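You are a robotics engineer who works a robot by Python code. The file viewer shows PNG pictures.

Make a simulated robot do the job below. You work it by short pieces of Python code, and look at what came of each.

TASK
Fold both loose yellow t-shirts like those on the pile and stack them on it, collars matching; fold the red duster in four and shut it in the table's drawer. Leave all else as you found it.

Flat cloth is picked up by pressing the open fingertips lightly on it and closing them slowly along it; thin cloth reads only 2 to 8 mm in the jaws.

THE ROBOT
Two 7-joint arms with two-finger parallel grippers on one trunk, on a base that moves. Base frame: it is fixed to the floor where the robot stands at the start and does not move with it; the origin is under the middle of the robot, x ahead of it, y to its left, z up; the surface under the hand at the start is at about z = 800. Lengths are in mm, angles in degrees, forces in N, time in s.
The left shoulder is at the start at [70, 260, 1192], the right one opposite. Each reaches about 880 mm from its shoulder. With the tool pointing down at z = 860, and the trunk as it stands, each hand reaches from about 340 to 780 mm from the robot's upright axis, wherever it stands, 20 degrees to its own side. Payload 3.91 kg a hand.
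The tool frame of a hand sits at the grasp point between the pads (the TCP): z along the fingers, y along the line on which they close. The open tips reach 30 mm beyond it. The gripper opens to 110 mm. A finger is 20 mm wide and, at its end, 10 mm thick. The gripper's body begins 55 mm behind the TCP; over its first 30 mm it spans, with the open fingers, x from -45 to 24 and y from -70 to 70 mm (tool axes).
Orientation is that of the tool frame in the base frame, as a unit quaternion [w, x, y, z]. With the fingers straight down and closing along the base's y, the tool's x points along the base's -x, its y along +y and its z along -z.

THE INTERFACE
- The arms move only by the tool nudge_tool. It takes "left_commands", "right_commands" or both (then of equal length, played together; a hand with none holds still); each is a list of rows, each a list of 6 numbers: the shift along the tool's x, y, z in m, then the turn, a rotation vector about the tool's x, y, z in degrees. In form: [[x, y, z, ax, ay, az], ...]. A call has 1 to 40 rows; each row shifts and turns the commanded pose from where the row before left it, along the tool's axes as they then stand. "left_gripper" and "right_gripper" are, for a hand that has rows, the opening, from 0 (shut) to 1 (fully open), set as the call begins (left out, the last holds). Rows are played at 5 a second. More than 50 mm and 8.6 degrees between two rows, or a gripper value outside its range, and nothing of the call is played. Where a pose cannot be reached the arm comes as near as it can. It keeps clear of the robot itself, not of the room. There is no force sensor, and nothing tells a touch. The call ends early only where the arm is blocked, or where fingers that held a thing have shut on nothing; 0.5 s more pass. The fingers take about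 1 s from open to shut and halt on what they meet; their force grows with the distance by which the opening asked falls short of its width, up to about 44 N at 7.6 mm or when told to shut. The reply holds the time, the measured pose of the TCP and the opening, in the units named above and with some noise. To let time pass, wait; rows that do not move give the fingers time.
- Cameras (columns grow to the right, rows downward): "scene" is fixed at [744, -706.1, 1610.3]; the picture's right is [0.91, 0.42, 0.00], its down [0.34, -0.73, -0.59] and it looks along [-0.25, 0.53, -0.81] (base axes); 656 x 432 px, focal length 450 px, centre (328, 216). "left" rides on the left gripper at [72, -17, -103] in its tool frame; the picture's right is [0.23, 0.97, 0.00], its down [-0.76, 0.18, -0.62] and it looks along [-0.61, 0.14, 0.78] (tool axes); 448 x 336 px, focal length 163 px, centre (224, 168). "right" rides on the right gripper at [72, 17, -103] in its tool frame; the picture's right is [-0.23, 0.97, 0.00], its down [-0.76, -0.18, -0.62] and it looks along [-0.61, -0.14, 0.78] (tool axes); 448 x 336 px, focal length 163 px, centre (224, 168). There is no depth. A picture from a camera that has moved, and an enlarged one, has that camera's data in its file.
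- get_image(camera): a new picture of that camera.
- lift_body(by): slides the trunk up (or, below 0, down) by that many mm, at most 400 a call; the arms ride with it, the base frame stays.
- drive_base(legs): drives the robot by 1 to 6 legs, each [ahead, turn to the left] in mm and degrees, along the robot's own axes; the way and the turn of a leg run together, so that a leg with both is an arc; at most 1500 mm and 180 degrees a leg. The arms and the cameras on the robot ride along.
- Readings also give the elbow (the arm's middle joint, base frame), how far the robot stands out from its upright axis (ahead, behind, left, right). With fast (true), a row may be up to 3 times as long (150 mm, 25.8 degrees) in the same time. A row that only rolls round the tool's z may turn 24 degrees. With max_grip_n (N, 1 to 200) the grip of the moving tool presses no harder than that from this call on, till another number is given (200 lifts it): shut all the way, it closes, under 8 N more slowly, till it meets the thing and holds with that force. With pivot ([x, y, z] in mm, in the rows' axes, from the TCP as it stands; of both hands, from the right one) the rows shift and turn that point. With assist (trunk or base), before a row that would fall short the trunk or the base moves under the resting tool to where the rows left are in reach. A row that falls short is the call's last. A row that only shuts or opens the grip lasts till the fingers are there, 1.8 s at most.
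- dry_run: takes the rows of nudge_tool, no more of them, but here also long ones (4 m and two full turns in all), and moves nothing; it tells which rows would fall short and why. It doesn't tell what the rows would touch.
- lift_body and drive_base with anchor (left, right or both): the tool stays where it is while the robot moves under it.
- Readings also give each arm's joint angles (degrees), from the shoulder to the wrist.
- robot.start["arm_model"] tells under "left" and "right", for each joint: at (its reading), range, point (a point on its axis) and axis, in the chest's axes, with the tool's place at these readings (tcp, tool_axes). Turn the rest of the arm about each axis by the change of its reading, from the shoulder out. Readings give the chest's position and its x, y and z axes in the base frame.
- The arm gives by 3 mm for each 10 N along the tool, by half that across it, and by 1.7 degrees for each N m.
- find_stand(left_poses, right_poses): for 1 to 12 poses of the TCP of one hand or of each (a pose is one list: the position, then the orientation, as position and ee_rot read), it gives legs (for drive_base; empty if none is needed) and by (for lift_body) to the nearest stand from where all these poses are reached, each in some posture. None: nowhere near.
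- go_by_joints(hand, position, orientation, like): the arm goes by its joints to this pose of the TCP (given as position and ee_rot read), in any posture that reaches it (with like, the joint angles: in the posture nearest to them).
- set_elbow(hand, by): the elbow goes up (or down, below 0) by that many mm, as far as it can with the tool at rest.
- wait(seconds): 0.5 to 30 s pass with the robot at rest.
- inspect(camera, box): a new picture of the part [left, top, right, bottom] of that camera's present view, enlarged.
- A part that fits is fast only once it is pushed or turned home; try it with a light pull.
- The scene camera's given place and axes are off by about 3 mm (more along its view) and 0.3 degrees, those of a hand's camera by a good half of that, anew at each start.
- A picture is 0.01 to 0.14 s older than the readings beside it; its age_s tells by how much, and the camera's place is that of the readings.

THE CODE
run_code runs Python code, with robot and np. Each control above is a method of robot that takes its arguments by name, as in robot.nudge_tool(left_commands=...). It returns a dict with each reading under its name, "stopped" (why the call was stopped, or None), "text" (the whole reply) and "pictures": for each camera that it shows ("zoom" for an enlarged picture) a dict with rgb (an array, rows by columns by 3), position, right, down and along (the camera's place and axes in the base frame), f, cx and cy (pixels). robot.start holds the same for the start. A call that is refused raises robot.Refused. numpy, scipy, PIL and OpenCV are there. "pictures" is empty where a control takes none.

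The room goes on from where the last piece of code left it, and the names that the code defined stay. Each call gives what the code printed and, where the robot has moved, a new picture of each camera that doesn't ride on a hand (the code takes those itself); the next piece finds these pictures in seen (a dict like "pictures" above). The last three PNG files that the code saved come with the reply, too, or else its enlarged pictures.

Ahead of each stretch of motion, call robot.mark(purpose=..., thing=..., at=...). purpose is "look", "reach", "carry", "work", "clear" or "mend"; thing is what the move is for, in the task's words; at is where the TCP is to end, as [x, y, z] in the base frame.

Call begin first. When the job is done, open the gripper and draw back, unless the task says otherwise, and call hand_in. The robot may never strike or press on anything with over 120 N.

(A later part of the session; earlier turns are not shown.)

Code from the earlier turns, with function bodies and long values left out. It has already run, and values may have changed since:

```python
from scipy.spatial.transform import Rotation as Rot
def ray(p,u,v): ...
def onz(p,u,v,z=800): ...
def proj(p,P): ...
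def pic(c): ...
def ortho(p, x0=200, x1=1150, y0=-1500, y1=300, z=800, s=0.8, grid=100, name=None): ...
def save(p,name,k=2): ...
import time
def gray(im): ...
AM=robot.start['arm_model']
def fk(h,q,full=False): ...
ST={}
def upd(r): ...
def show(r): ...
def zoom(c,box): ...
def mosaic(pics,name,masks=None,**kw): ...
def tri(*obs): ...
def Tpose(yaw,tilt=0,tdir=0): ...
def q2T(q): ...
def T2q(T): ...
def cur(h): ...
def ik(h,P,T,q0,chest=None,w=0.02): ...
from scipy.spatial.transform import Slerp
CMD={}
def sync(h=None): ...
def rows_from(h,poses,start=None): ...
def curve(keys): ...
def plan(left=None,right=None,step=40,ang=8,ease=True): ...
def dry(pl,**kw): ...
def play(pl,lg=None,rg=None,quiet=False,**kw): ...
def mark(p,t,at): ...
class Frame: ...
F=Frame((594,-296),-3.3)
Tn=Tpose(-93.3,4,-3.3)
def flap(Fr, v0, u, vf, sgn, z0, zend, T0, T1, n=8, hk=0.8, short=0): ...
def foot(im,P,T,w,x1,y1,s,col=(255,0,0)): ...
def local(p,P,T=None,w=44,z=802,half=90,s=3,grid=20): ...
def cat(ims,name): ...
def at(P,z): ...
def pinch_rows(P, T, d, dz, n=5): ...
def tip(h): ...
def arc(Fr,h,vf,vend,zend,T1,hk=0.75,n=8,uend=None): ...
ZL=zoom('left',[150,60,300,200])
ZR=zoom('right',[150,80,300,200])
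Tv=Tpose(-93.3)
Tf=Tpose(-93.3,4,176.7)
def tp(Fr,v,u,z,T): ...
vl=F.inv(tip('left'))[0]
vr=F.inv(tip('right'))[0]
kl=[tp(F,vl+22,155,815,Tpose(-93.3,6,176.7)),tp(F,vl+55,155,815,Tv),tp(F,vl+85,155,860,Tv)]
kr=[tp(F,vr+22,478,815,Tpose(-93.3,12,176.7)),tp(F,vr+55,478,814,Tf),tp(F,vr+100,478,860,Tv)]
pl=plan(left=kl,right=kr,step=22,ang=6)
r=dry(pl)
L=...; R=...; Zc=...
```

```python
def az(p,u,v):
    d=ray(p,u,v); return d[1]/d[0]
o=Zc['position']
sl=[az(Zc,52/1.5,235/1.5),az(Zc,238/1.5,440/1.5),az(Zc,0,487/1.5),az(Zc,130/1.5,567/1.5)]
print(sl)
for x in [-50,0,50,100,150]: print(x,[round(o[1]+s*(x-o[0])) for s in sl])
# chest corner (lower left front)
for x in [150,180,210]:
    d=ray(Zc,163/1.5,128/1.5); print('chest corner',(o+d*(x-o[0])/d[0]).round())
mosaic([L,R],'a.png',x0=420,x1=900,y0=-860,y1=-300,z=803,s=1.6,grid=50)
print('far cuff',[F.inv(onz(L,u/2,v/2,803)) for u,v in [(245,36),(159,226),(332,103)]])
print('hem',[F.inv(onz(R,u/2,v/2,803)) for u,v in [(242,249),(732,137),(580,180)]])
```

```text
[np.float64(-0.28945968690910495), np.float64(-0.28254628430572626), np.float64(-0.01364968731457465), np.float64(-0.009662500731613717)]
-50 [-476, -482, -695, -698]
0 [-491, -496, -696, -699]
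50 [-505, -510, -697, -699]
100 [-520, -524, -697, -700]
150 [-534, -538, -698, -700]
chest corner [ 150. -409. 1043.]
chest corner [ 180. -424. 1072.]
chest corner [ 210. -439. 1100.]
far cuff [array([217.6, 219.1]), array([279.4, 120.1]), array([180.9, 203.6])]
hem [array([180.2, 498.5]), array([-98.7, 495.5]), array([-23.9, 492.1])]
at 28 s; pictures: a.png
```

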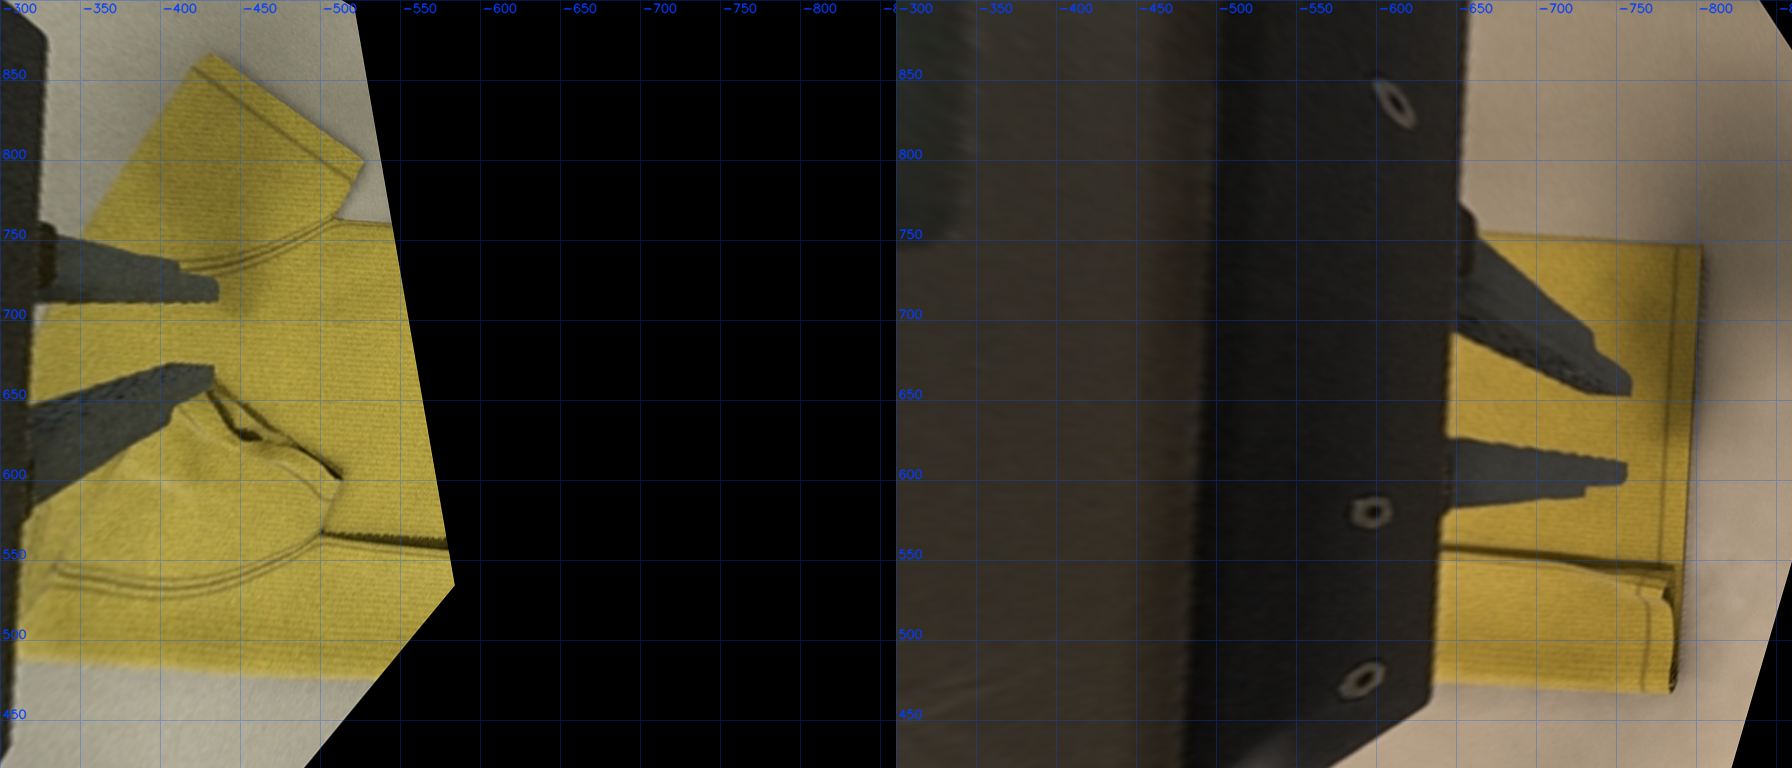

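```python
gl=F(246,155,850); gr=F(170,478,850)
ch=[180,-594,1252,-1.3]
print(ik('left',at(gl,830),Tf,ST['left_joint angles'],ch), ik('right',at(gr,830),Tf,ST['right_joint angles'],ch))
mark('reach','flat yellow t-shirt, far side',gl)
r=robot.drive_base(legs=[[135,0]]); show(r); sync()
pl=plan(left=[(gl,Tf)],right=[(gr,Tf)],step=20)
r=dry(pl)
r2=dry(plan(left=[(at(gl,829),Tf)],right=[(at(gr,829),Tf)],step=20))
if 'short' not in r['text']+r2['text']:
    play(pl,lg=44,rg=44)
    L=pic('left');R=pic('right');cat([local(L,gl,Tf),local(R,gr,Tf)],'a.png'); save(L,'b.png'); save(R,'c.png')
```

```text
(array([  84.,   -5., -140.,   37.,  -53.,   36., -127.]), 0.0, array([ 626., -395., 1192.])) (array([  89.,   13., -126.,   76.,  -56.,   11.,   67.]), 0.0, array([ 616., -926., 1227.]))
t 29.7 stopped: None
  left [833.7, -460.5, 888.8] [-0.001, -0.686, 0.727, 0.001] w 25.7 q [92.9, 3.0, -129.6, 54.2, -57.8, 24.2, -124.5] el [635.0, -350.0, 1251.0]
  right [754.9, -779.9, 889.1] [-0.001, -0.687, 0.727, 0.001] w 25.9 q [95.4, 14.3, -123.8, 80.6, -58.7, 10.3, 69.3] el [613.0, -934.0, 1270.0]
  base [179.5, -595.5, -1.6] chest [181.5, -594.6, 1251.8]
dry 4 rows: every row is in reach
dry 5 rows: every row is in reach
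t 30.8 rows 4
  left [ 829.5 -465.4  851.6] err [-1.2 -0.5  1.6] rot 0.4 w 43.5 q [85, -2, -129, 38, -62, 29, -134] el [629.0, -385.0, 1202.0]
  right [ 734.2 -783.6  850.9] err [-2.  -0.6  0.9] rot 0.3 w 44.0 q [91, 14, -124, 79, -58, 11, 68] el [613.0, -934.0, 1241.0]
  chest [179.4, -594.3, 1252.3]
at 31 s; pictures: scene, a.png, b.png, c.png
```

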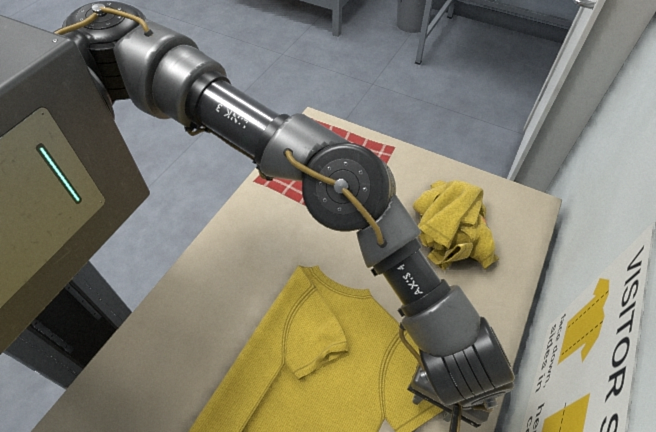

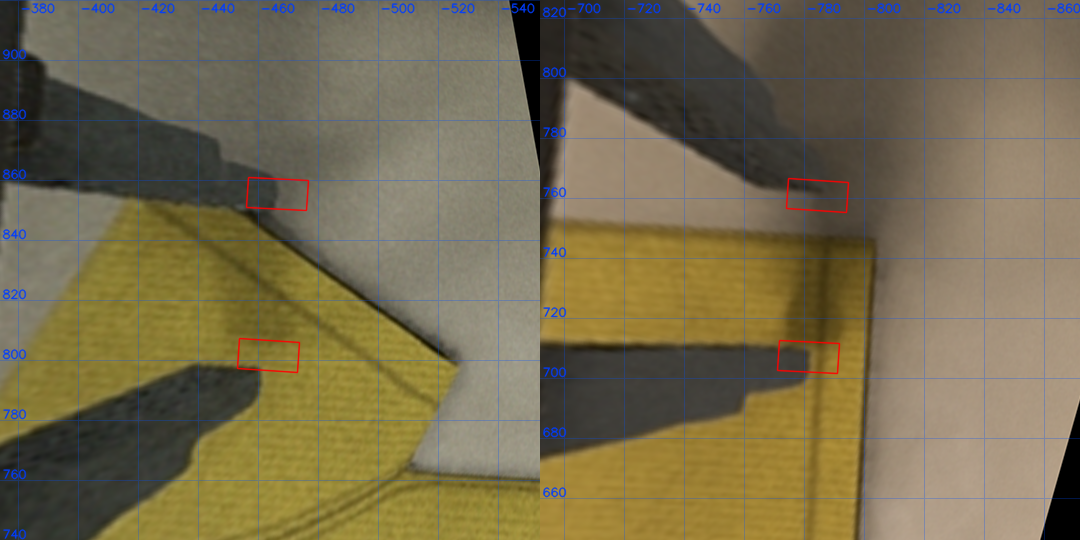

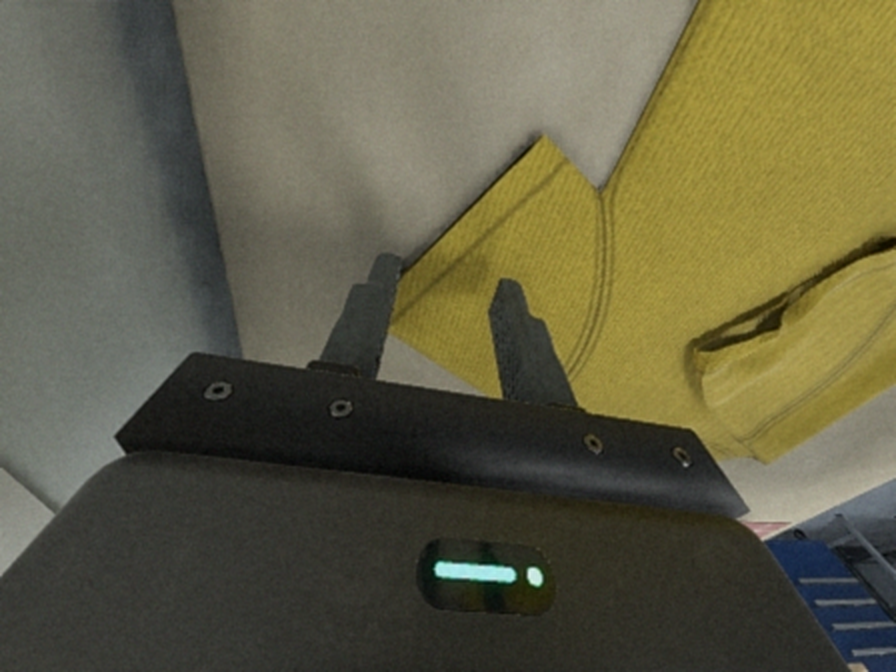

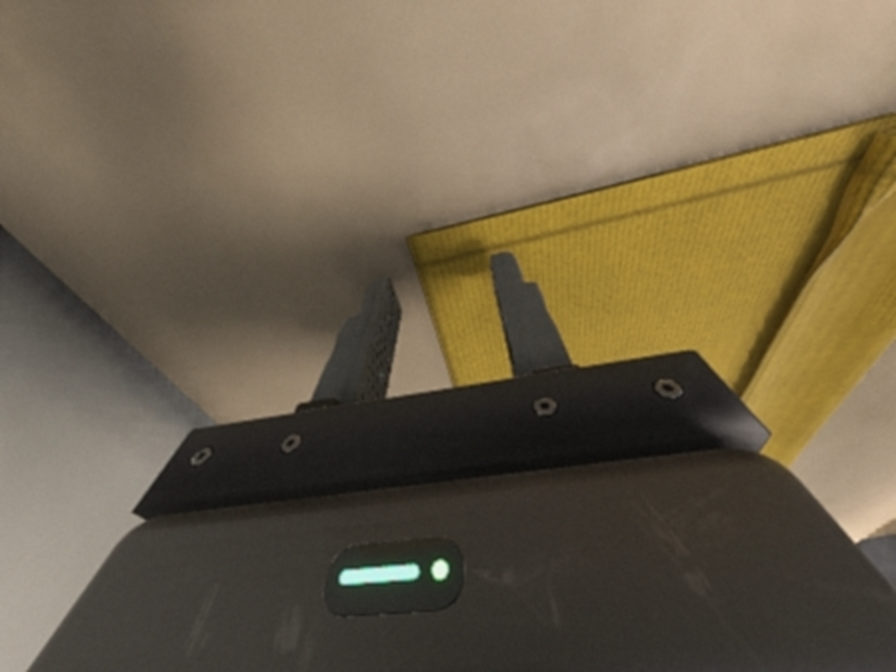

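```python
sync()
gl=F(248,155,831)
mark('reach','flat yellow t-shirt, far side',gl)
r=play(plan(left=[(at(gl,831),Tf)],right=[(at(gr,831),Tf)],step=9))
def pinch_rows(P,T,d,dz,n=13):
    return [(P+np.r_[np.array(d)*s,dz*s],T) for s in np.r_[0.02,np.linspace(0,1,n+1)[1:]]]
mark('work','flat yellow t-shirt, pinch far side',F(230,155,830))
pl={h:pinch_rows(CMD[h][0],CMD[h][1],-F.v*18,-1.0) for h in ['left','right']}
r=play(pl,lg=0,rg=0,max_grip_n=7)
ZL=zoom('left',[150,80,300,200]);ZR=zoom('right',[150,80,300,200]);save(ZL,'a.png');save(ZR,'b.png')
```

```text
t 32.1 rows 4
  left [ 831.5 -464.5  832.2] err [-1.2  0.5  1.2] rot 0.2 w 43.5 q [82, -6, -135, 31, -60, 34, -135] el [622.0, -404.0, 1180.0]
  right [ 735.6 -782.5  832.4] err [-0.6  0.5  1.4] rot 0.2 w 44.0 q [89, 13, -125, 75, -57, 11, 66] el [614.0, -925.0, 1226.0]
  chest [177.8, -594.7, 1252.4]
t 37.8 rows 14
  left [ 813.9 -463.7  831.9] err [-0.8  0.3  1.9] rot 0.3 w 2.7 q [84, 0, -127, 42, -62, 25, -132] el [629.0, -374.0, 1192.9]
  right [ 718.3 -781.7  832.2] err [0.1 0.3 2.2] rot 0.1 w 2.7 q [89, 15, -124, 80, -57, 8, 69] el [612.0, -936.0, 1227.0]
  chest [177.9, -594.5, 1252.3]
at 38 s; pictures: scene, a.png, b.png
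```

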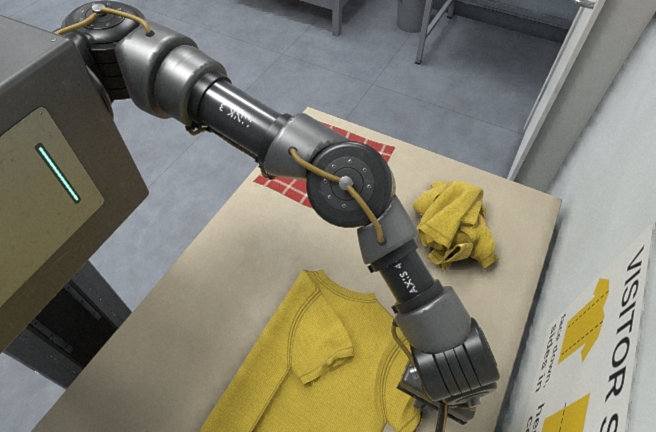

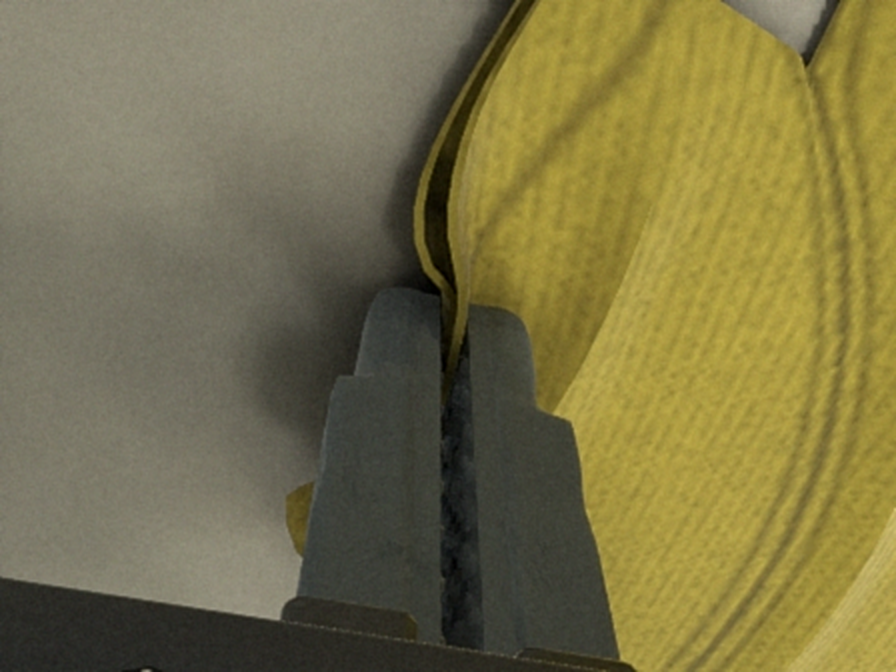

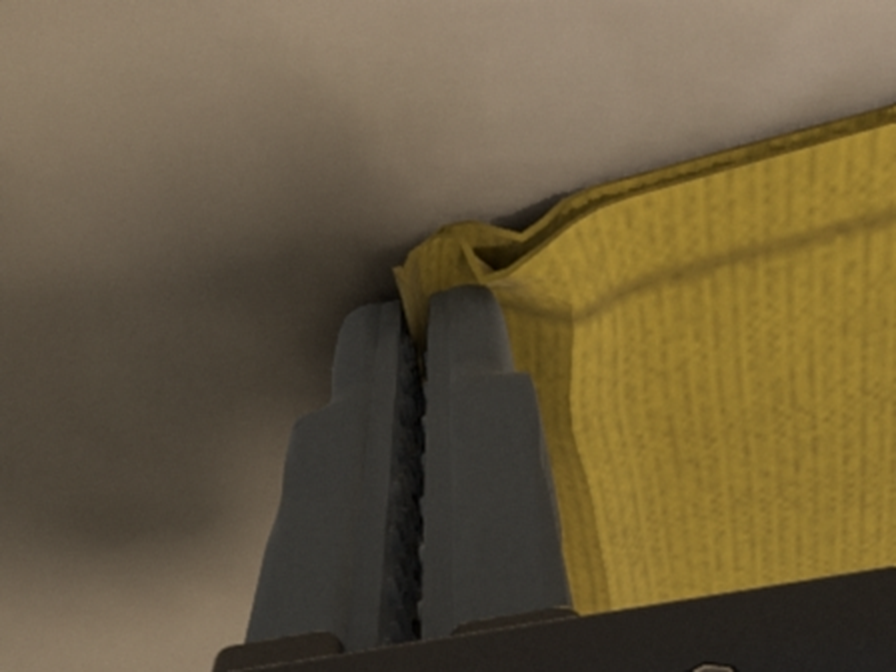

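```python
L=pic('left');R=pic('right');S=pic('scene')
mosaic([S,L,R],'a.png',x0=440,x1=880,y0=-830,y1=-280,z=804,s=1.15,grid=50)
save(L,'b.png');save(R,'c.png')
print(F.inv(tip('left')),F.inv(tip('right')))
```

```text
[227.9 155. ] [149.9 478. ]
at 38 s; pictures: a.png, b.png, c.png
```

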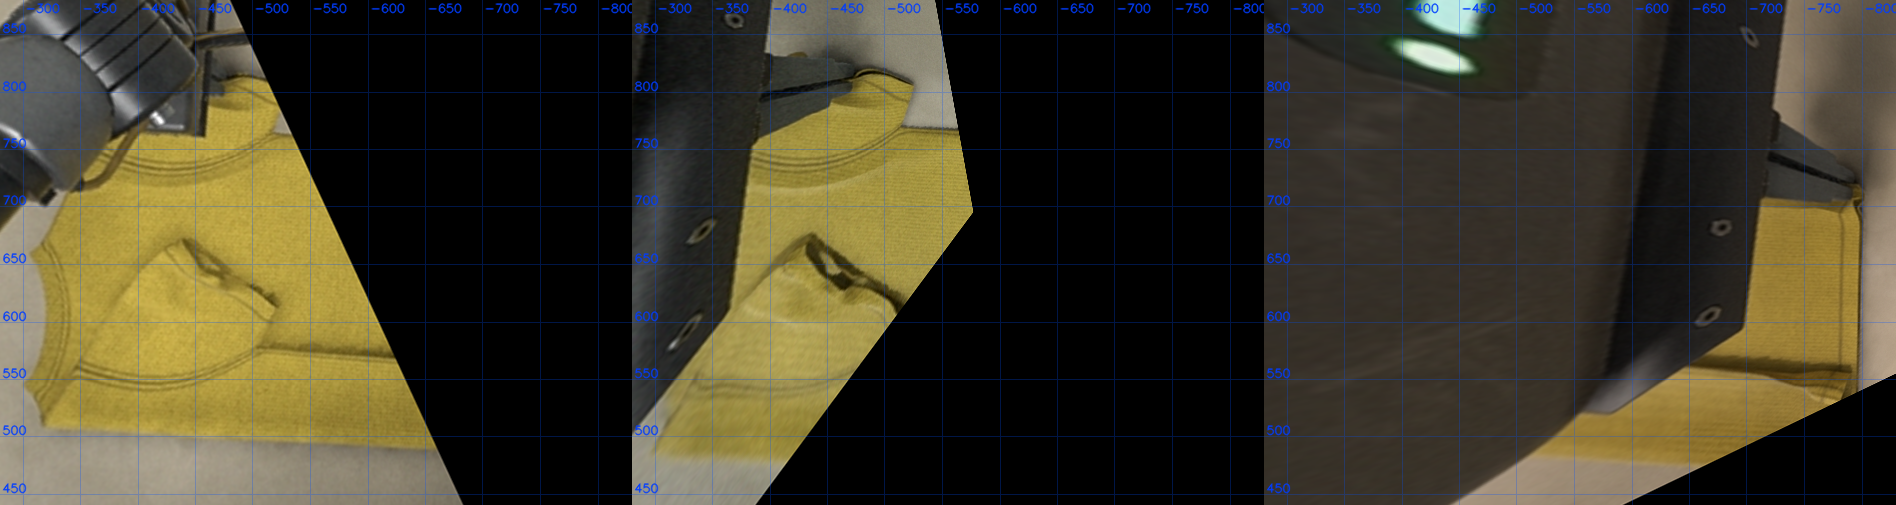

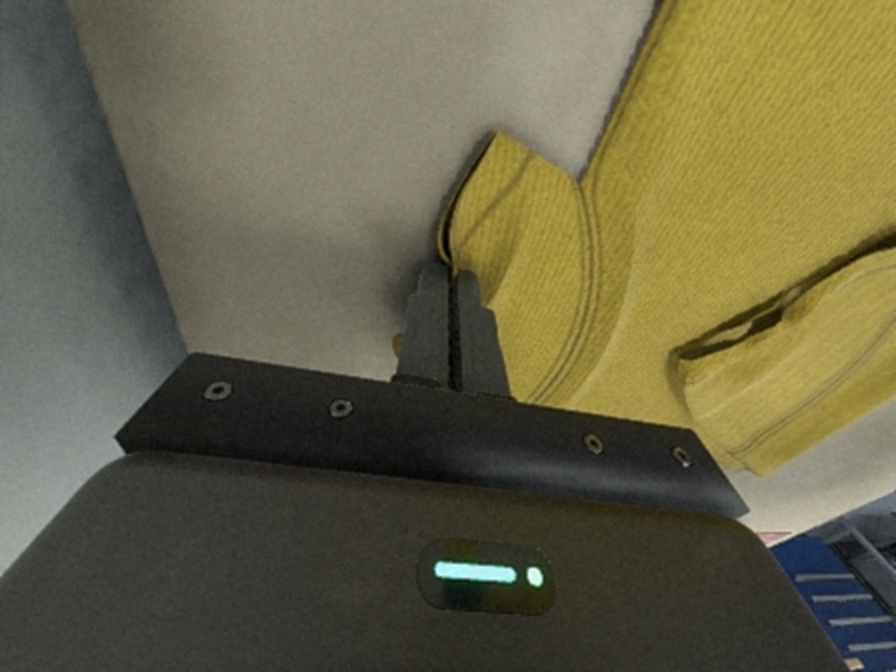

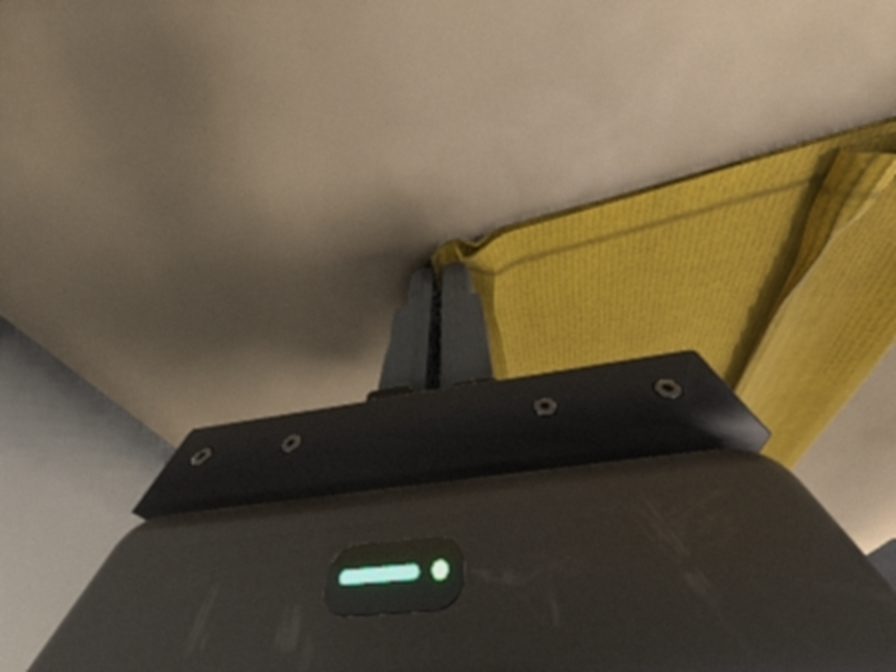

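```python
kl=arc(F,'left',115,-4,821,Tpose(-93.3,15,-3.3),hk=0.8); kr=arc(F,'right',112,70,813,Tpose(-93.3,25,-3.3),hk=0.9)
pl=plan(left=kl,right=kr,step=22,ang=5)
r=dry(pl)
if 'short' not in r['text']:
    mark('work','flat yellow t-shirt, fold far side in',kl[-1][0])
    play(pl,max_grip_n=15)
    L=pic('left');R=pic('right');S=pic('scene');save(L,'b.png');save(R,'c.png');mosaic([S,L,R],'a.png',x0=440,x1=800,y0=-830,y1=-280,z=805,s=1.15,grid=50)
```

```text
dry 17 rows: every row is in reach
t 41.8 rows 17
  left [ 571.4 -449.2  850.1] err [-1.9  0.9  0.1] rot 0.3 w 2.7 q [84, 16, -120, 127, -72, -37, -72] el [625.0, -264.0, 1202.0]
  right [ 623.4 -775.   840.9] err [-0.3  1.5  0.7] rot 0.2 w 2.7 q [86, 17, -126, 120, -65, -45, 103] el [606.0, -954.0, 1209.0]
  chest [178.7, -593.9, 1252.8]
at 42 s; pictures: scene, b.png, c.png, a.png
```

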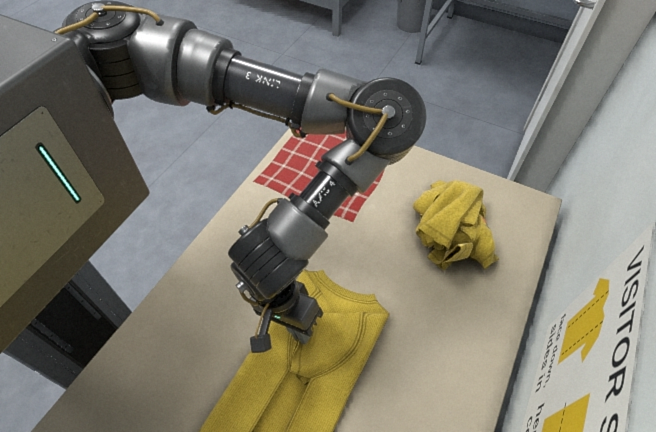

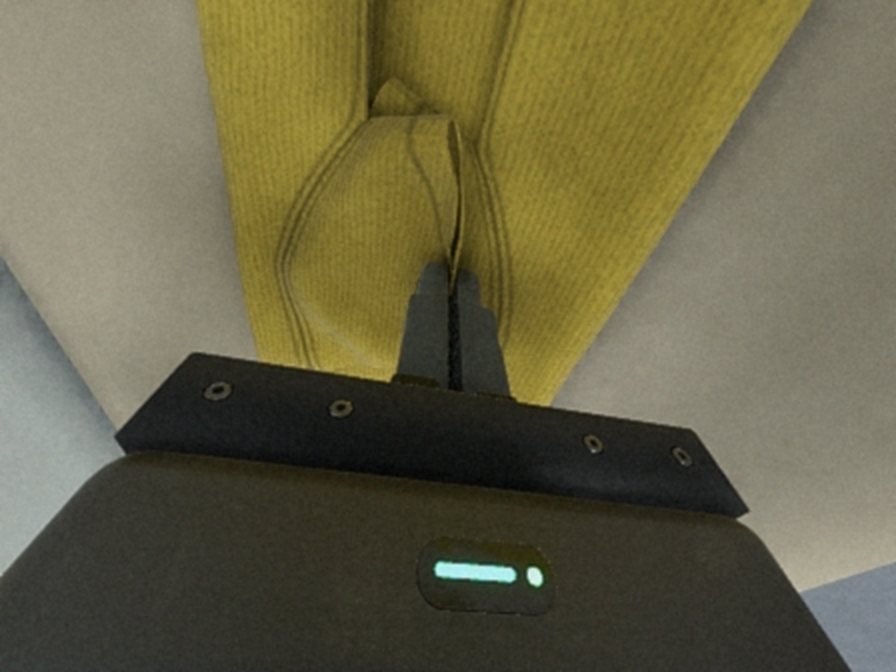

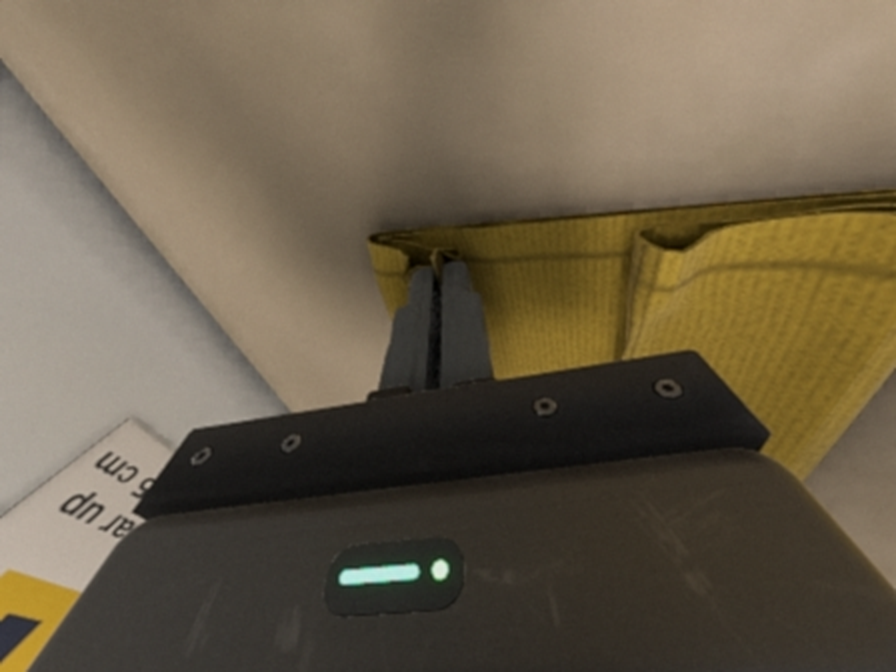

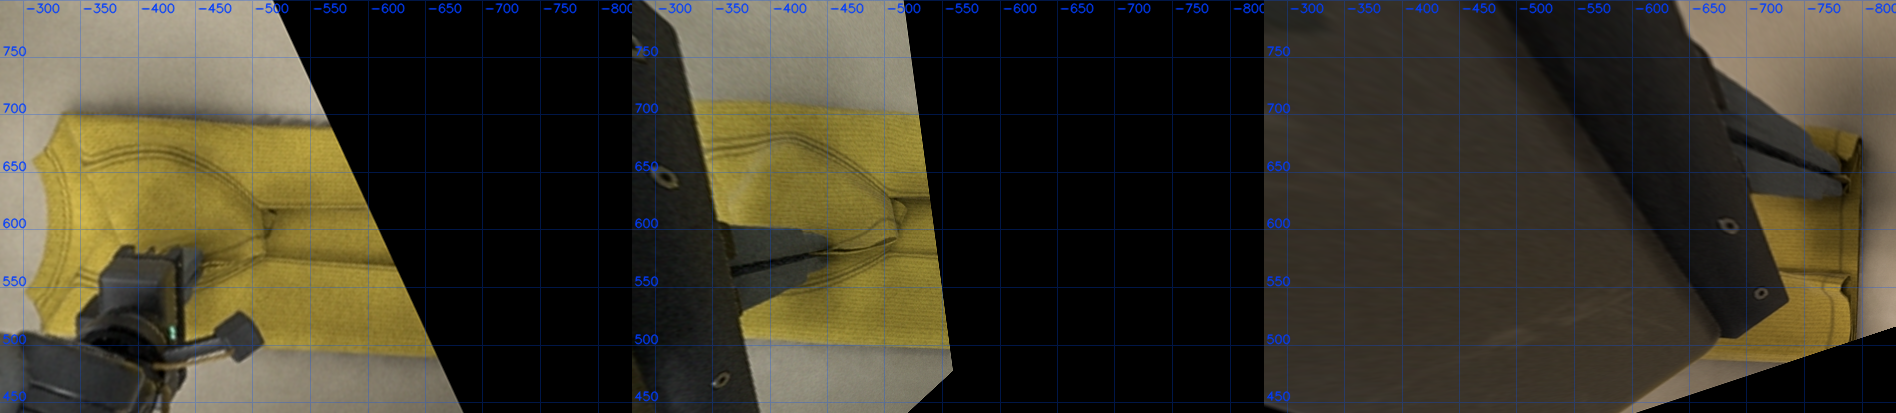

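```python
mark('clear','flat yellow t-shirt',CMD['left'][0]+[-60,0,50])
pl={h:[(CMD[h][0]+np.r_[-F.v*3,2],CMD[h][1]),(CMD[h][0]+np.r_[-F.v*8,3],CMD[h][1])] for h in ['left','right']}
play(pl,lg=26,rg=26,max_grip_n=200,quiet=True)
vl=F.inv(tip('left'))[0]; vr=F.inv(tip('right'))[0]
kl=[tp(F,vl-22,155,821,Tpose(-93.3,6,-3.3)),tp(F,vl-52,155,820,Tv),tp(F,vl-55,135,875,Tpose(-80))]
kr=[tp(F,vr-20,478,815,Tpose(-93.3,12,-3.3)),tp(F,vr-44,478,814,Tn),tp(F,vr-58,455,880,Tpose(-80))]
pl=plan(left=kl,right=kr,step=22,ang=6)
r=dry(pl)
if 'short' not in r['text']:
    play(pl)
    L=pic('left');R=pic('right');S=pic('scene');save(L,'b.png');save(R,'c.png');mosaic([S,L,R],'a.png',x0=440,x1=800,y0=-830,y1=-280,z=805,s=1.15,grid=50)
```

```text
dry 9 rows: every row is in reach
t 45.2 rows 9
  left [ 518.1 -426.9  905.5] err [-1.2  0.   0.5] rot 0.3 w 25.7 q [93, 21, -116, 138, -70, -16, -55] el [621.0, -235.0, 1254.0]
  right [ 571.3 -749.8  910.3] err [-0.5  0.7  0.3] rot 0.2 w 25.9 q [97, 18, -117, 124, -66, -8, 91] el [607.0, -957.0, 1277.0]
  chest [178.9, -594.6, 1248.9]
at 45 s; pictures: scene, b.png, c.png, a.png
```

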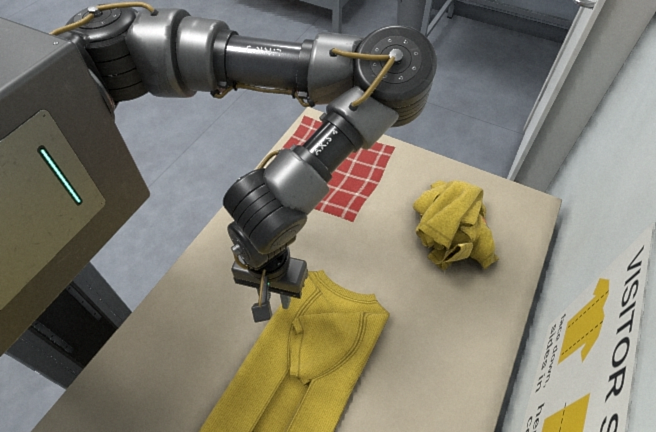

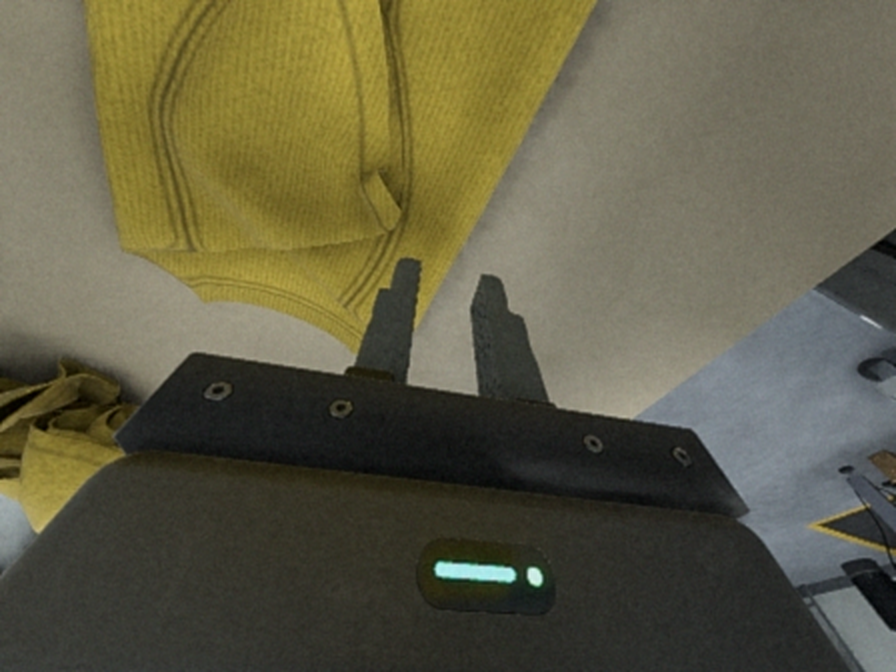

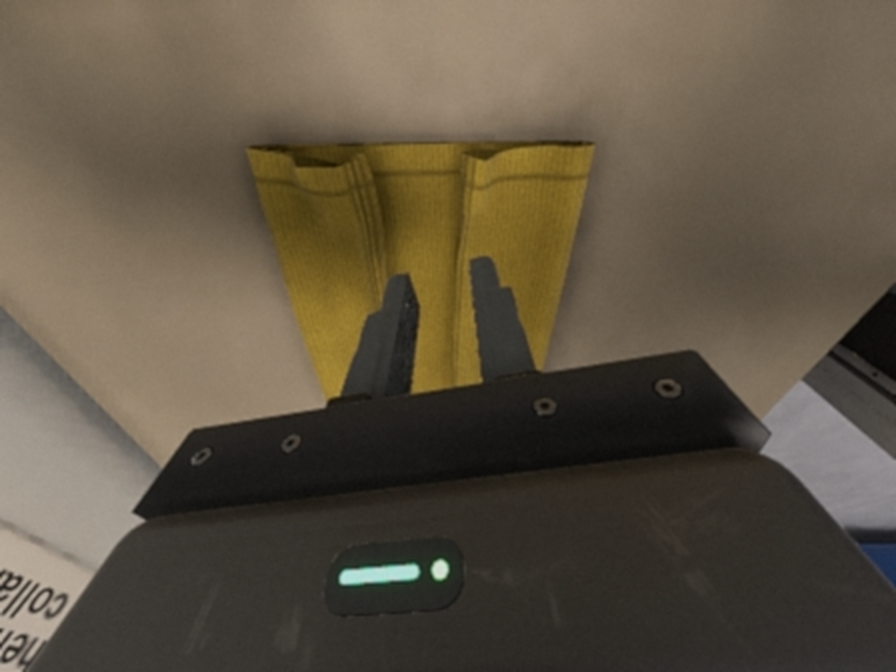

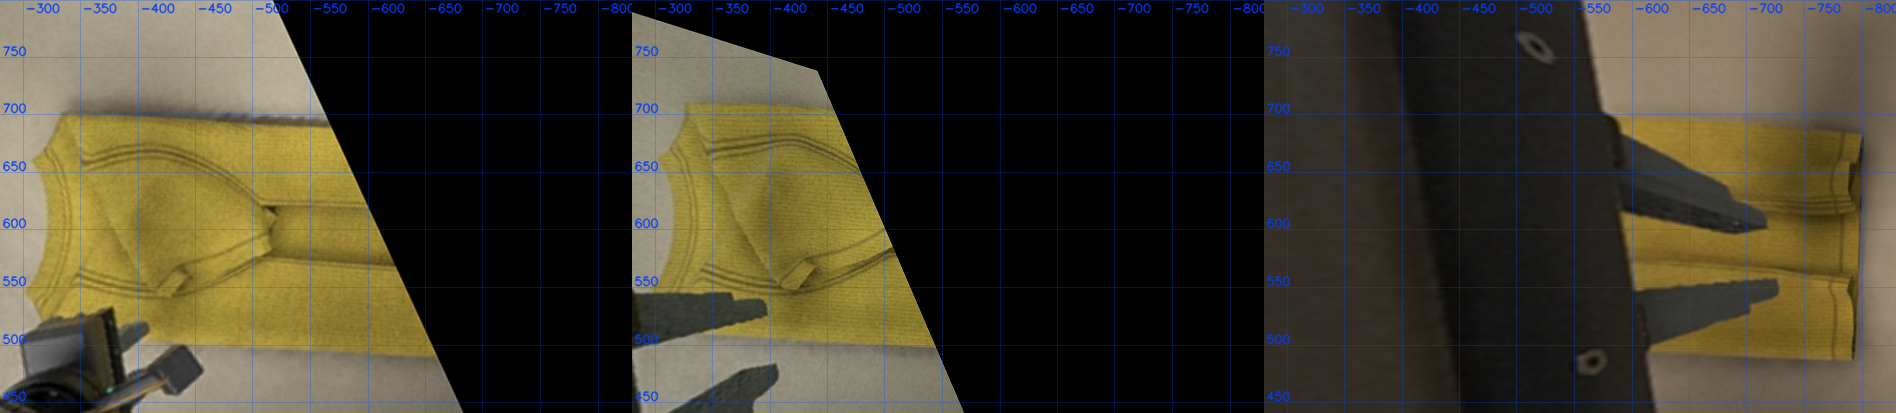

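```python
F2=Frame((607,-301),-2.55)
def Tg(yaw,lean_y=0,lean_x=0):
    """fingers lean by lean_y toward the tool's +y and by lean_x toward the tool's +x"""
    T=Tpose(yaw)
    return T@Rot.from_euler('y',lean_x,degrees=True).as_matrix()@Rot.from_euler('x',-lean_y,degrees=True).as_matrix()
# yaw -2.55: tool x=+v, tool y = -Y(base) = +u
print(Tg(-2.55,5,10).round(2))
TL=Tg(-2.55,5,-4); TR=Tg(-2.55,5,10)
kl=[tp(F2,40,60,890,Tg(-35,3,-3)),tp(F2,80,29,825,TL)]
kr=[tp(F2,-75,190,880,Tg(-35,3,6)),tp(F2,-80,29,825,TR)]
pl=plan(left=kl,right=kr); r=dry(pl)
def arc_u(Fr,v,u0,u1,z0,z1,T0,T1,hk=0.6,n=8):
    keys=[]; rad=(u1-u0)/2
    for i in range(1,n+1):
        a=np.pi*i/n; s=(1-np.cos(a))/2
        T=Slerp([0,1],Rot.from_matrix([T0,T1]))(i/n).as_matrix()
        keys.append(tp(Fr,v,u0+2*rad*s,z0+hk*abs(rad)*np.sin(a)**1.6+(z1-z0)*s,T))
    return keys
TLe=Tg(-2.55,-20,-4); TRe=Tg(-2.55,-20,10)
pl2=plan(left=kl+[tp(F2,80,29,801,TL)]+arc_u(F2,80,50,465,802,818,TL,TLe),right=kr+[tp(F2,-80,29,801,TR)]+arc_u(F2,-80,50,465,802,818,TR,TRe)); r=dry(pl2)
```

```text
[[ 0.98 -0.06  0.17]
 [-0.04 -0.99 -0.09]
 [ 0.17  0.09 -0.98]]
dry 13 rows: right hand would fall short: row 8, 9, 10, 11, 12, 13 (row 8: joint 2, 5 at its end (1 is at the shoulder); short by 20.0 mm and 4.0 degrees; no clear posture reaches the last pose from here; with assist the robot looks for a place from which the rows are in reach)
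dry 27 rows: left hand would fall short: row 23, 24, 25, 26, 27 (row 23: joint 2, 5 at its end (1 is at the shoulder); short by 6.0 mm and 0.0 degrees; no clear posture reaches the last pose from here; with assist the robot looks for a place from which the rows are in reach)
right hand would fall short: row 8, 9, 10, 11, 12, 19, 20, 21, 22, 23, 24, 25, 26, 27 (row 8: joint 2, 5 at its end (1 is at the shoulder); short by 35.0 mm and 6.0 degrees; another posture of the arm reaches the last pose; with assist the robot looks for a place from which the rows are in reach)
at 45 s; pictures: scene
```

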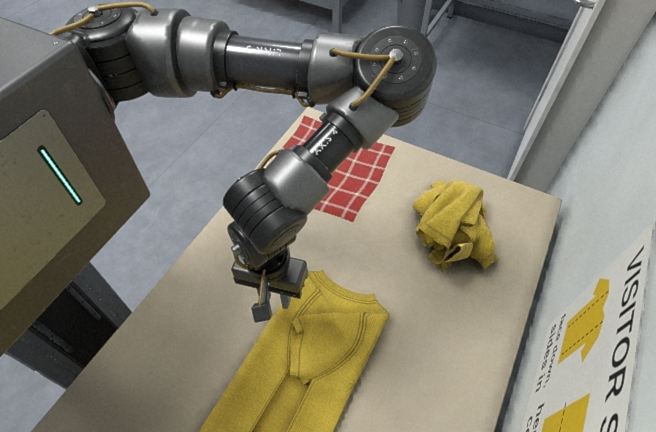

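```python
def Rz(a): return Rot.from_euler('z',a,degrees=True).as_matrix()
def basenow():
    c=np.array(ST['chest position']); C=np.array(ST['chest axes']); return np.array([c[0],c[1],c[2],np.degrees(np.arctan2(C[0][1],C[0][0]))])
def xf(keys,b_from,b_to):
    """poses that ride along when the robot goes from b_from to b_to"""
    R_=Rz(b_to[3]-b_from[3])
    return [(R_@(np.array(P)-np.array(b_from[:3]))+np.array(b_to[:3]),R_@T) for P,T in keys]
def virt(keys,b): return xf(keys,b,basenow())
def ikrow(h,keys,b,q0=None):
    q=ST[h+'_joint angles'] if q0 is None else q0
    for P,T in keys:
        q,e,el=ik(h,P,T,q,b); print('   ',h,np.round(P),q.astype(int).tolist(),e,el)
    return q
print(basenow())
bA=[179,-595,1249,17]; bB=[179,-595,1249,-15]
ikrow('left',[tp(F2,80,29,801,TL)],bA);ikrow('right',[tp(F2,-80,29,801,TR)],bA)
ikrow('left',[tp(F2,80,465,818,TLe)],bB);ikrow('right',[tp(F2,-80,465,818,TRe)],bB)
bM=[179,-595,1249,1]
midL=tp(F2,80,258,905,Tg(-2.55,-6,-4)); midR=tp(F2,-80,258,905,Tg(-2.55,-6,10))
ikrow('left',[midL],bM);ikrow('right',[midR],bM)
kl=virt([tp(F2,80,29,880,TL),tp(F2,80,29,801,TL)],bA)+virt([midL],bM)+virt([tp(F2,80,465,818,TLe),tp(F2,80,480,803,TL@Rot.from_euler('x',10,degrees=True).as_matrix())],bB)
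kr=virt([tp(F2,-80,29,880,TR),tp(F2,-80,29,801,TR)],bA)+virt([midR],bM)+virt([tp(F2,-80,465,818,TRe),tp(F2,-80,480,803,TR@Rot.from_euler('x',10,degrees=True).as_matrix())],bB)
for n in range(1,6):
    pl=plan(left=kl[:n],right=kr[:n]); r=dry(pl)
```

```text
[ 178.9        -594.6        1248.9          -1.51271092]
    left [ 688. -331.  831.] [83, 7, -114, 67, -65, 10, -48] 0.0 [ 522. -197. 1193.]
    right [ 521. -324.  830.] [70, -21, -98, 70, -82, -25, 20] 37.7 [ 580. -573. 1127.]
    left [ 668. -779.  846.] [81, -21, -114, 46, -82, 8, -10] 34.2 [ 598. -606. 1186.]
    right [ 501. -772.  846.] [81, 25, -120, 127, -42, -32, -18] 0.0 [  481. -1084.  1181.]
    left [ 677. -566.  935.] [93, -3, -106, 81, -81, 8, -10] 0.0 [ 621. -378. 1259.]
    right [ 510. -558.  934.] [100, -13, -112, 124, -68, -16, 47] 0.0 [ 610. -733. 1300.]
dry 9 rows: right hand would fall short: row 8, 9 (row 8: joint 2, 5 at its end (1 is at the shoulder); short by 33.0 mm and 6.0 degrees; no clear posture reaches the last pose from here; it does with the tool turned by [27.0, 12.0, 2.0] degrees about the base axes; with assist the robot looks for a place from which the rows are in reach)
dry 13 rows: right hand would fall short: row 8, 9, 10, 12 (row 8: joint 2, 5 at its end (1 is at the shoulder); short by 11.0 mm and 2.0 degrees; no clear posture reaches the last pose from here; with assist the robot looks for a place from which the rows are in reach)
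dry 17 rows: right hand would fall short: row 8, 9, 10 (row 8: joint 2, 5 at its end (1 is at the shoulder); short by 26.0 mm and 7.0 degrees; another posture of the arm reaches the last pose; with assist the robot looks for a place from which the rows are in reach)
dry 21 rows: left hand would fall short: row 20, 21 (row 20: joint 2, 5 at its end (1 is at the shoulder); short by 35.0 mm and 4.0 degrees; no clear posture reaches the last pose from here; it does with the base 450.0 mm ahead and 0.0 to the left and the trunk moved by 150.0; it does with the tool turned by [-9.0, -12.0, -3.0] degrees about the base axes; with assist the robot looks for a place from which the rows are in reach)
right hand would fall short: row 8, 9, 10 (row 8: joint 2, 5 at its end (1 is at the shoulder); short by 25.0 mm and 6.0 degrees; another posture of the arm reaches the last pose; with assist the robot looks for a place from which the rows are in reach)
dry 23 rows: left hand would fall short: row 20, 21 (row 20: joint 2, 5 at its end (1 is at the shoulder); short by 23.0 mm and 4.0 degrees; another posture of the arm reaches the last pose; with assist the robot looks for a place from which the rows are in reach)
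right hand would fall short: row 8, 9, 10 (row 8: joint 2, 5 at its end (1 is at the shoulder); short by 25.0 mm and 6.0 degrees; another posture of the arm reaches the last pose; with assist the robot looks for a place from which the rows are in reach)
at 45 s; pictures: scene
```

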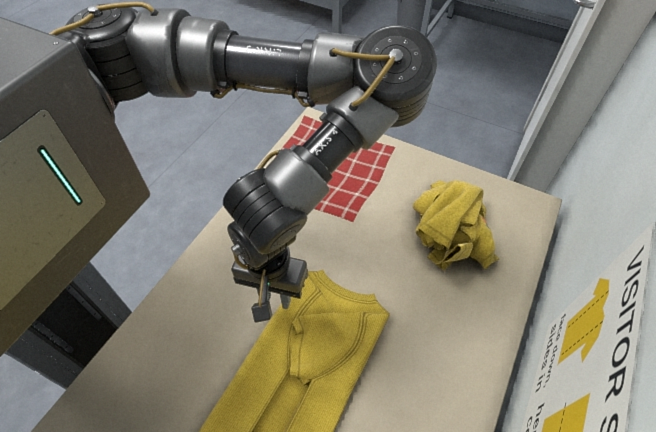

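```python
def fkj(h,q):
    P,T,pts,axs=fk(h,q,True)
    J=np.zeros((6,7))
    J[:3]=np.cross(axs,P-pts).T; J[3:]=axs.T*200
    return P,T,pts,J*np.pi/180
def fik(h,Pl,Tl,q0,free7=True,mg=3,it=60):
    rg=np.array(AM[h]['range']); lo=rg[:,0]+mg; hi=rg[:,1]-mg
    if free7: lo[6]=-1e3; hi[6]=1e3
    q=np.clip(np.array(q0,float),lo,hi)
    for i in range(it):
        P,T,pts,J=fkj(h,q)
        e=np.r_[Pl-P,Rot.from_matrix(Tl@T.T).as_rotvec()*200]; n=np.linalg.norm(e)
        if n<.5: break
        if n>80: e=e*80/n
        act=np.ones(7,bool)
        for k in range(4):
            Ja=J*act; dq=Ja.T@np.linalg.solve(Ja@Ja.T+.3*np.eye(6),e)
            bad=act&(((q<=lo+1e-6)&(dq<0))|((q>=hi-1e-6)&(dq>0)))
            if not bad.any(): break
            act&=~bad
        q=np.clip(q+dq,lo,hi)
    return q,n,pts
t0=time.time()
for name,q0 in [('elbow out',[92,20,-115,100,-66,-6,-90]),('elbow down',[30,15,-10,70,0,-90,0])]:
  for dz in [-420,-300]:
    print(name,'TCP z rel chest',dz,' columns y =',list(range(-250,501,50)))
    for x in range(750,249,-50):
        s=''
        for y in range(-250,501,50):
            q,n,pts=fik('left',np.array([x,y,dz]),Tpose(180 if 'down' in name else -90),q0,it=30)
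            s+=('%5d'%pts[3][2] if n<2 else '    .')
        print(x,s)
print(time.time()-t0)
```

```text
elbow out TCP z rel chest -420  columns y = [-250, -200, -150, -100, -50, 0, 50, 100, 150, 200, 250, 300, 350, 400, 450, 500]
750     .    .    .    .    .    .    .    .    .    .    .    .    .    .    .    .
700     .    .    .    .    .    .    .    .    .    .    .    .    .    .    .    .
650     .    .    .    .    .    .  -91  -71  -60  -53  -49  -48  -49  -54  -67    .
600     .    .    .    .    .  -65  -55  -48  -43  -39  -35  -32  -30  -30  -33  -40
550     .    .    .    .  -60  -52  -47  -43  -39  -34  -30  -26  -23  -21  -21  -23
500     .    .    .  -82  -55  -51  -47  -43  -38  -34  -29  -25  -21  -18  -16  -15
450     .    .    .  -60  -57  -54  -50  -46  -42  -37  -32  -27  -22  -18  -15  -13
400     .    .    .  -63  -62  -60  -57  -54  -50  -45  -39  -33  -26  -21  -16  -13
350     .    .    .  -69  -69  -68  -66  -64  -61  -56  -50  -42  -34  -26  -20  -16
300     .    .    .  -98  -77  -77  -78  -77  -76  -72  -66  -56  -44  -32  -24  -19
250     .    .    .    .  -86  -88  -91  -93  -95  -56    .    .  -59  -40  -27  -20
elbow out TCP z rel chest -300  columns y = [-250, -200, -150, -100, -50, 0, 50, 100, 150, 200, 250, 300, 350, 400, 450, 500]
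750     .    .    .    .    .    .    .    .    .    .    .    .    .    .    .    .
700     .    .    .    .    .    .    .    .  -11   -2    3    2   -3    .    .    .
650     .    .    .    .    .   10   13   23   29   33   36   37   36   33   26   11
600     .    .    .    .   14   25   32   37   41   44   46   47   47   46   44   39
550     .    .    .    .   28   34   38   42   45   47   49   50   51   50   49   46
500     .    .    .   27   32   36   39   43   46   48   50   51   51   50   48   46
450     .    .    .   29   32   35   39   42   45   47   49   49   48   46   44   40
400     .    .    .   28   31   34   37   40   43   45   46   47   45   41   36   31
350     .    .    .   26   29   32   35   38   41   43   57   43   40   35   27   18
300     .    .    .    3   27   30   34   56    .    .    .    .    .    .   15    5
250     .    .    .    .   25   29   89    .    .    .    .    .    .    .    .    6
elbow down TCP z rel chest -420  columns y = [-250, -200, -150, -100, -50, 0, 50, 100, 150, 200, 250, 300, 350, 400, 450, 500]
750     .    .    .    .    .    .    .    .    .    .    .    .    .    .    .    .
700     .    .    .    .    .    .    . -148 -184 -199 -204 -202 -192 -169    .    .
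650     .    .    .    .    . -193 -224 -243 -255 -263 -265 -264 -259 -249 -233 -208
600     .    .    .    . -194 -255 -274 -287 -296 -301 -303 -302 -298 -291 -280 -263
550     .    .    .    . -272 -292 -306 -317    .    .    .    .    .    . -312 -299
500     .    .    .    . -302 -320    .    .    .    .    .    .    .    .    .    .
450     .    .    . -307    .    .    .    .    .    .    .    .    .    .    .    .
400     .    .    .    .    .    .    .    .    .    .    .    .    .    .    .    .
350     .    .    .    .    .    .    .    .    .    .    .    .    .    .    .    .
300     .    .    .    .    .    .    .    .    .    .    .    .    .    .    .    .
250     .    .    .    .    .    .    .    .    .    .    .    .    .    .    .    .
elbow down TCP z rel chest -300  columns y = [-250, -200, -150, -100, -50, 0, 50, 100, 150, 200, 250, 300, 350, 400, 450, 500]
750     .    .    .    .    .    .    .    .    .  -64  -88  -81    .    .    .    .
700     .    .    .    .    .  -67 -135 -161 -176 -186 -189 -187 -181 -169 -149 -111
650     .    .    .    .    . -181    .    .    .    .    .    .    .    .    . -191
600     .    .    .    .    .    .    .    .    .    .    .    .    .    .    .    .
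550     .    .    .    .    .    .    .    .    .    .    .    .    .    .    .    .
500     .    .    .    .    .    .    .    .    .    .    .    .    .    .    .    .
450     .    .    .    .    .    .    .    .    .    .    .    .    .    .    .    .
400     .    .    .    .    .    .    .    .    .    .    .    .    .    .    .    .
350     .    .    .    .    .    .    .    .    .    .    .    .    .    .    .    .
300     .    .    .    .    .    .    .    .    .    .    .    .    .    .    .    .
250     .    .    .    .    .    .    .    .    .    .    .    .    .    .    .    .
5.735358715057373
at 45 s; pictures: none, as the robot has not moved
```

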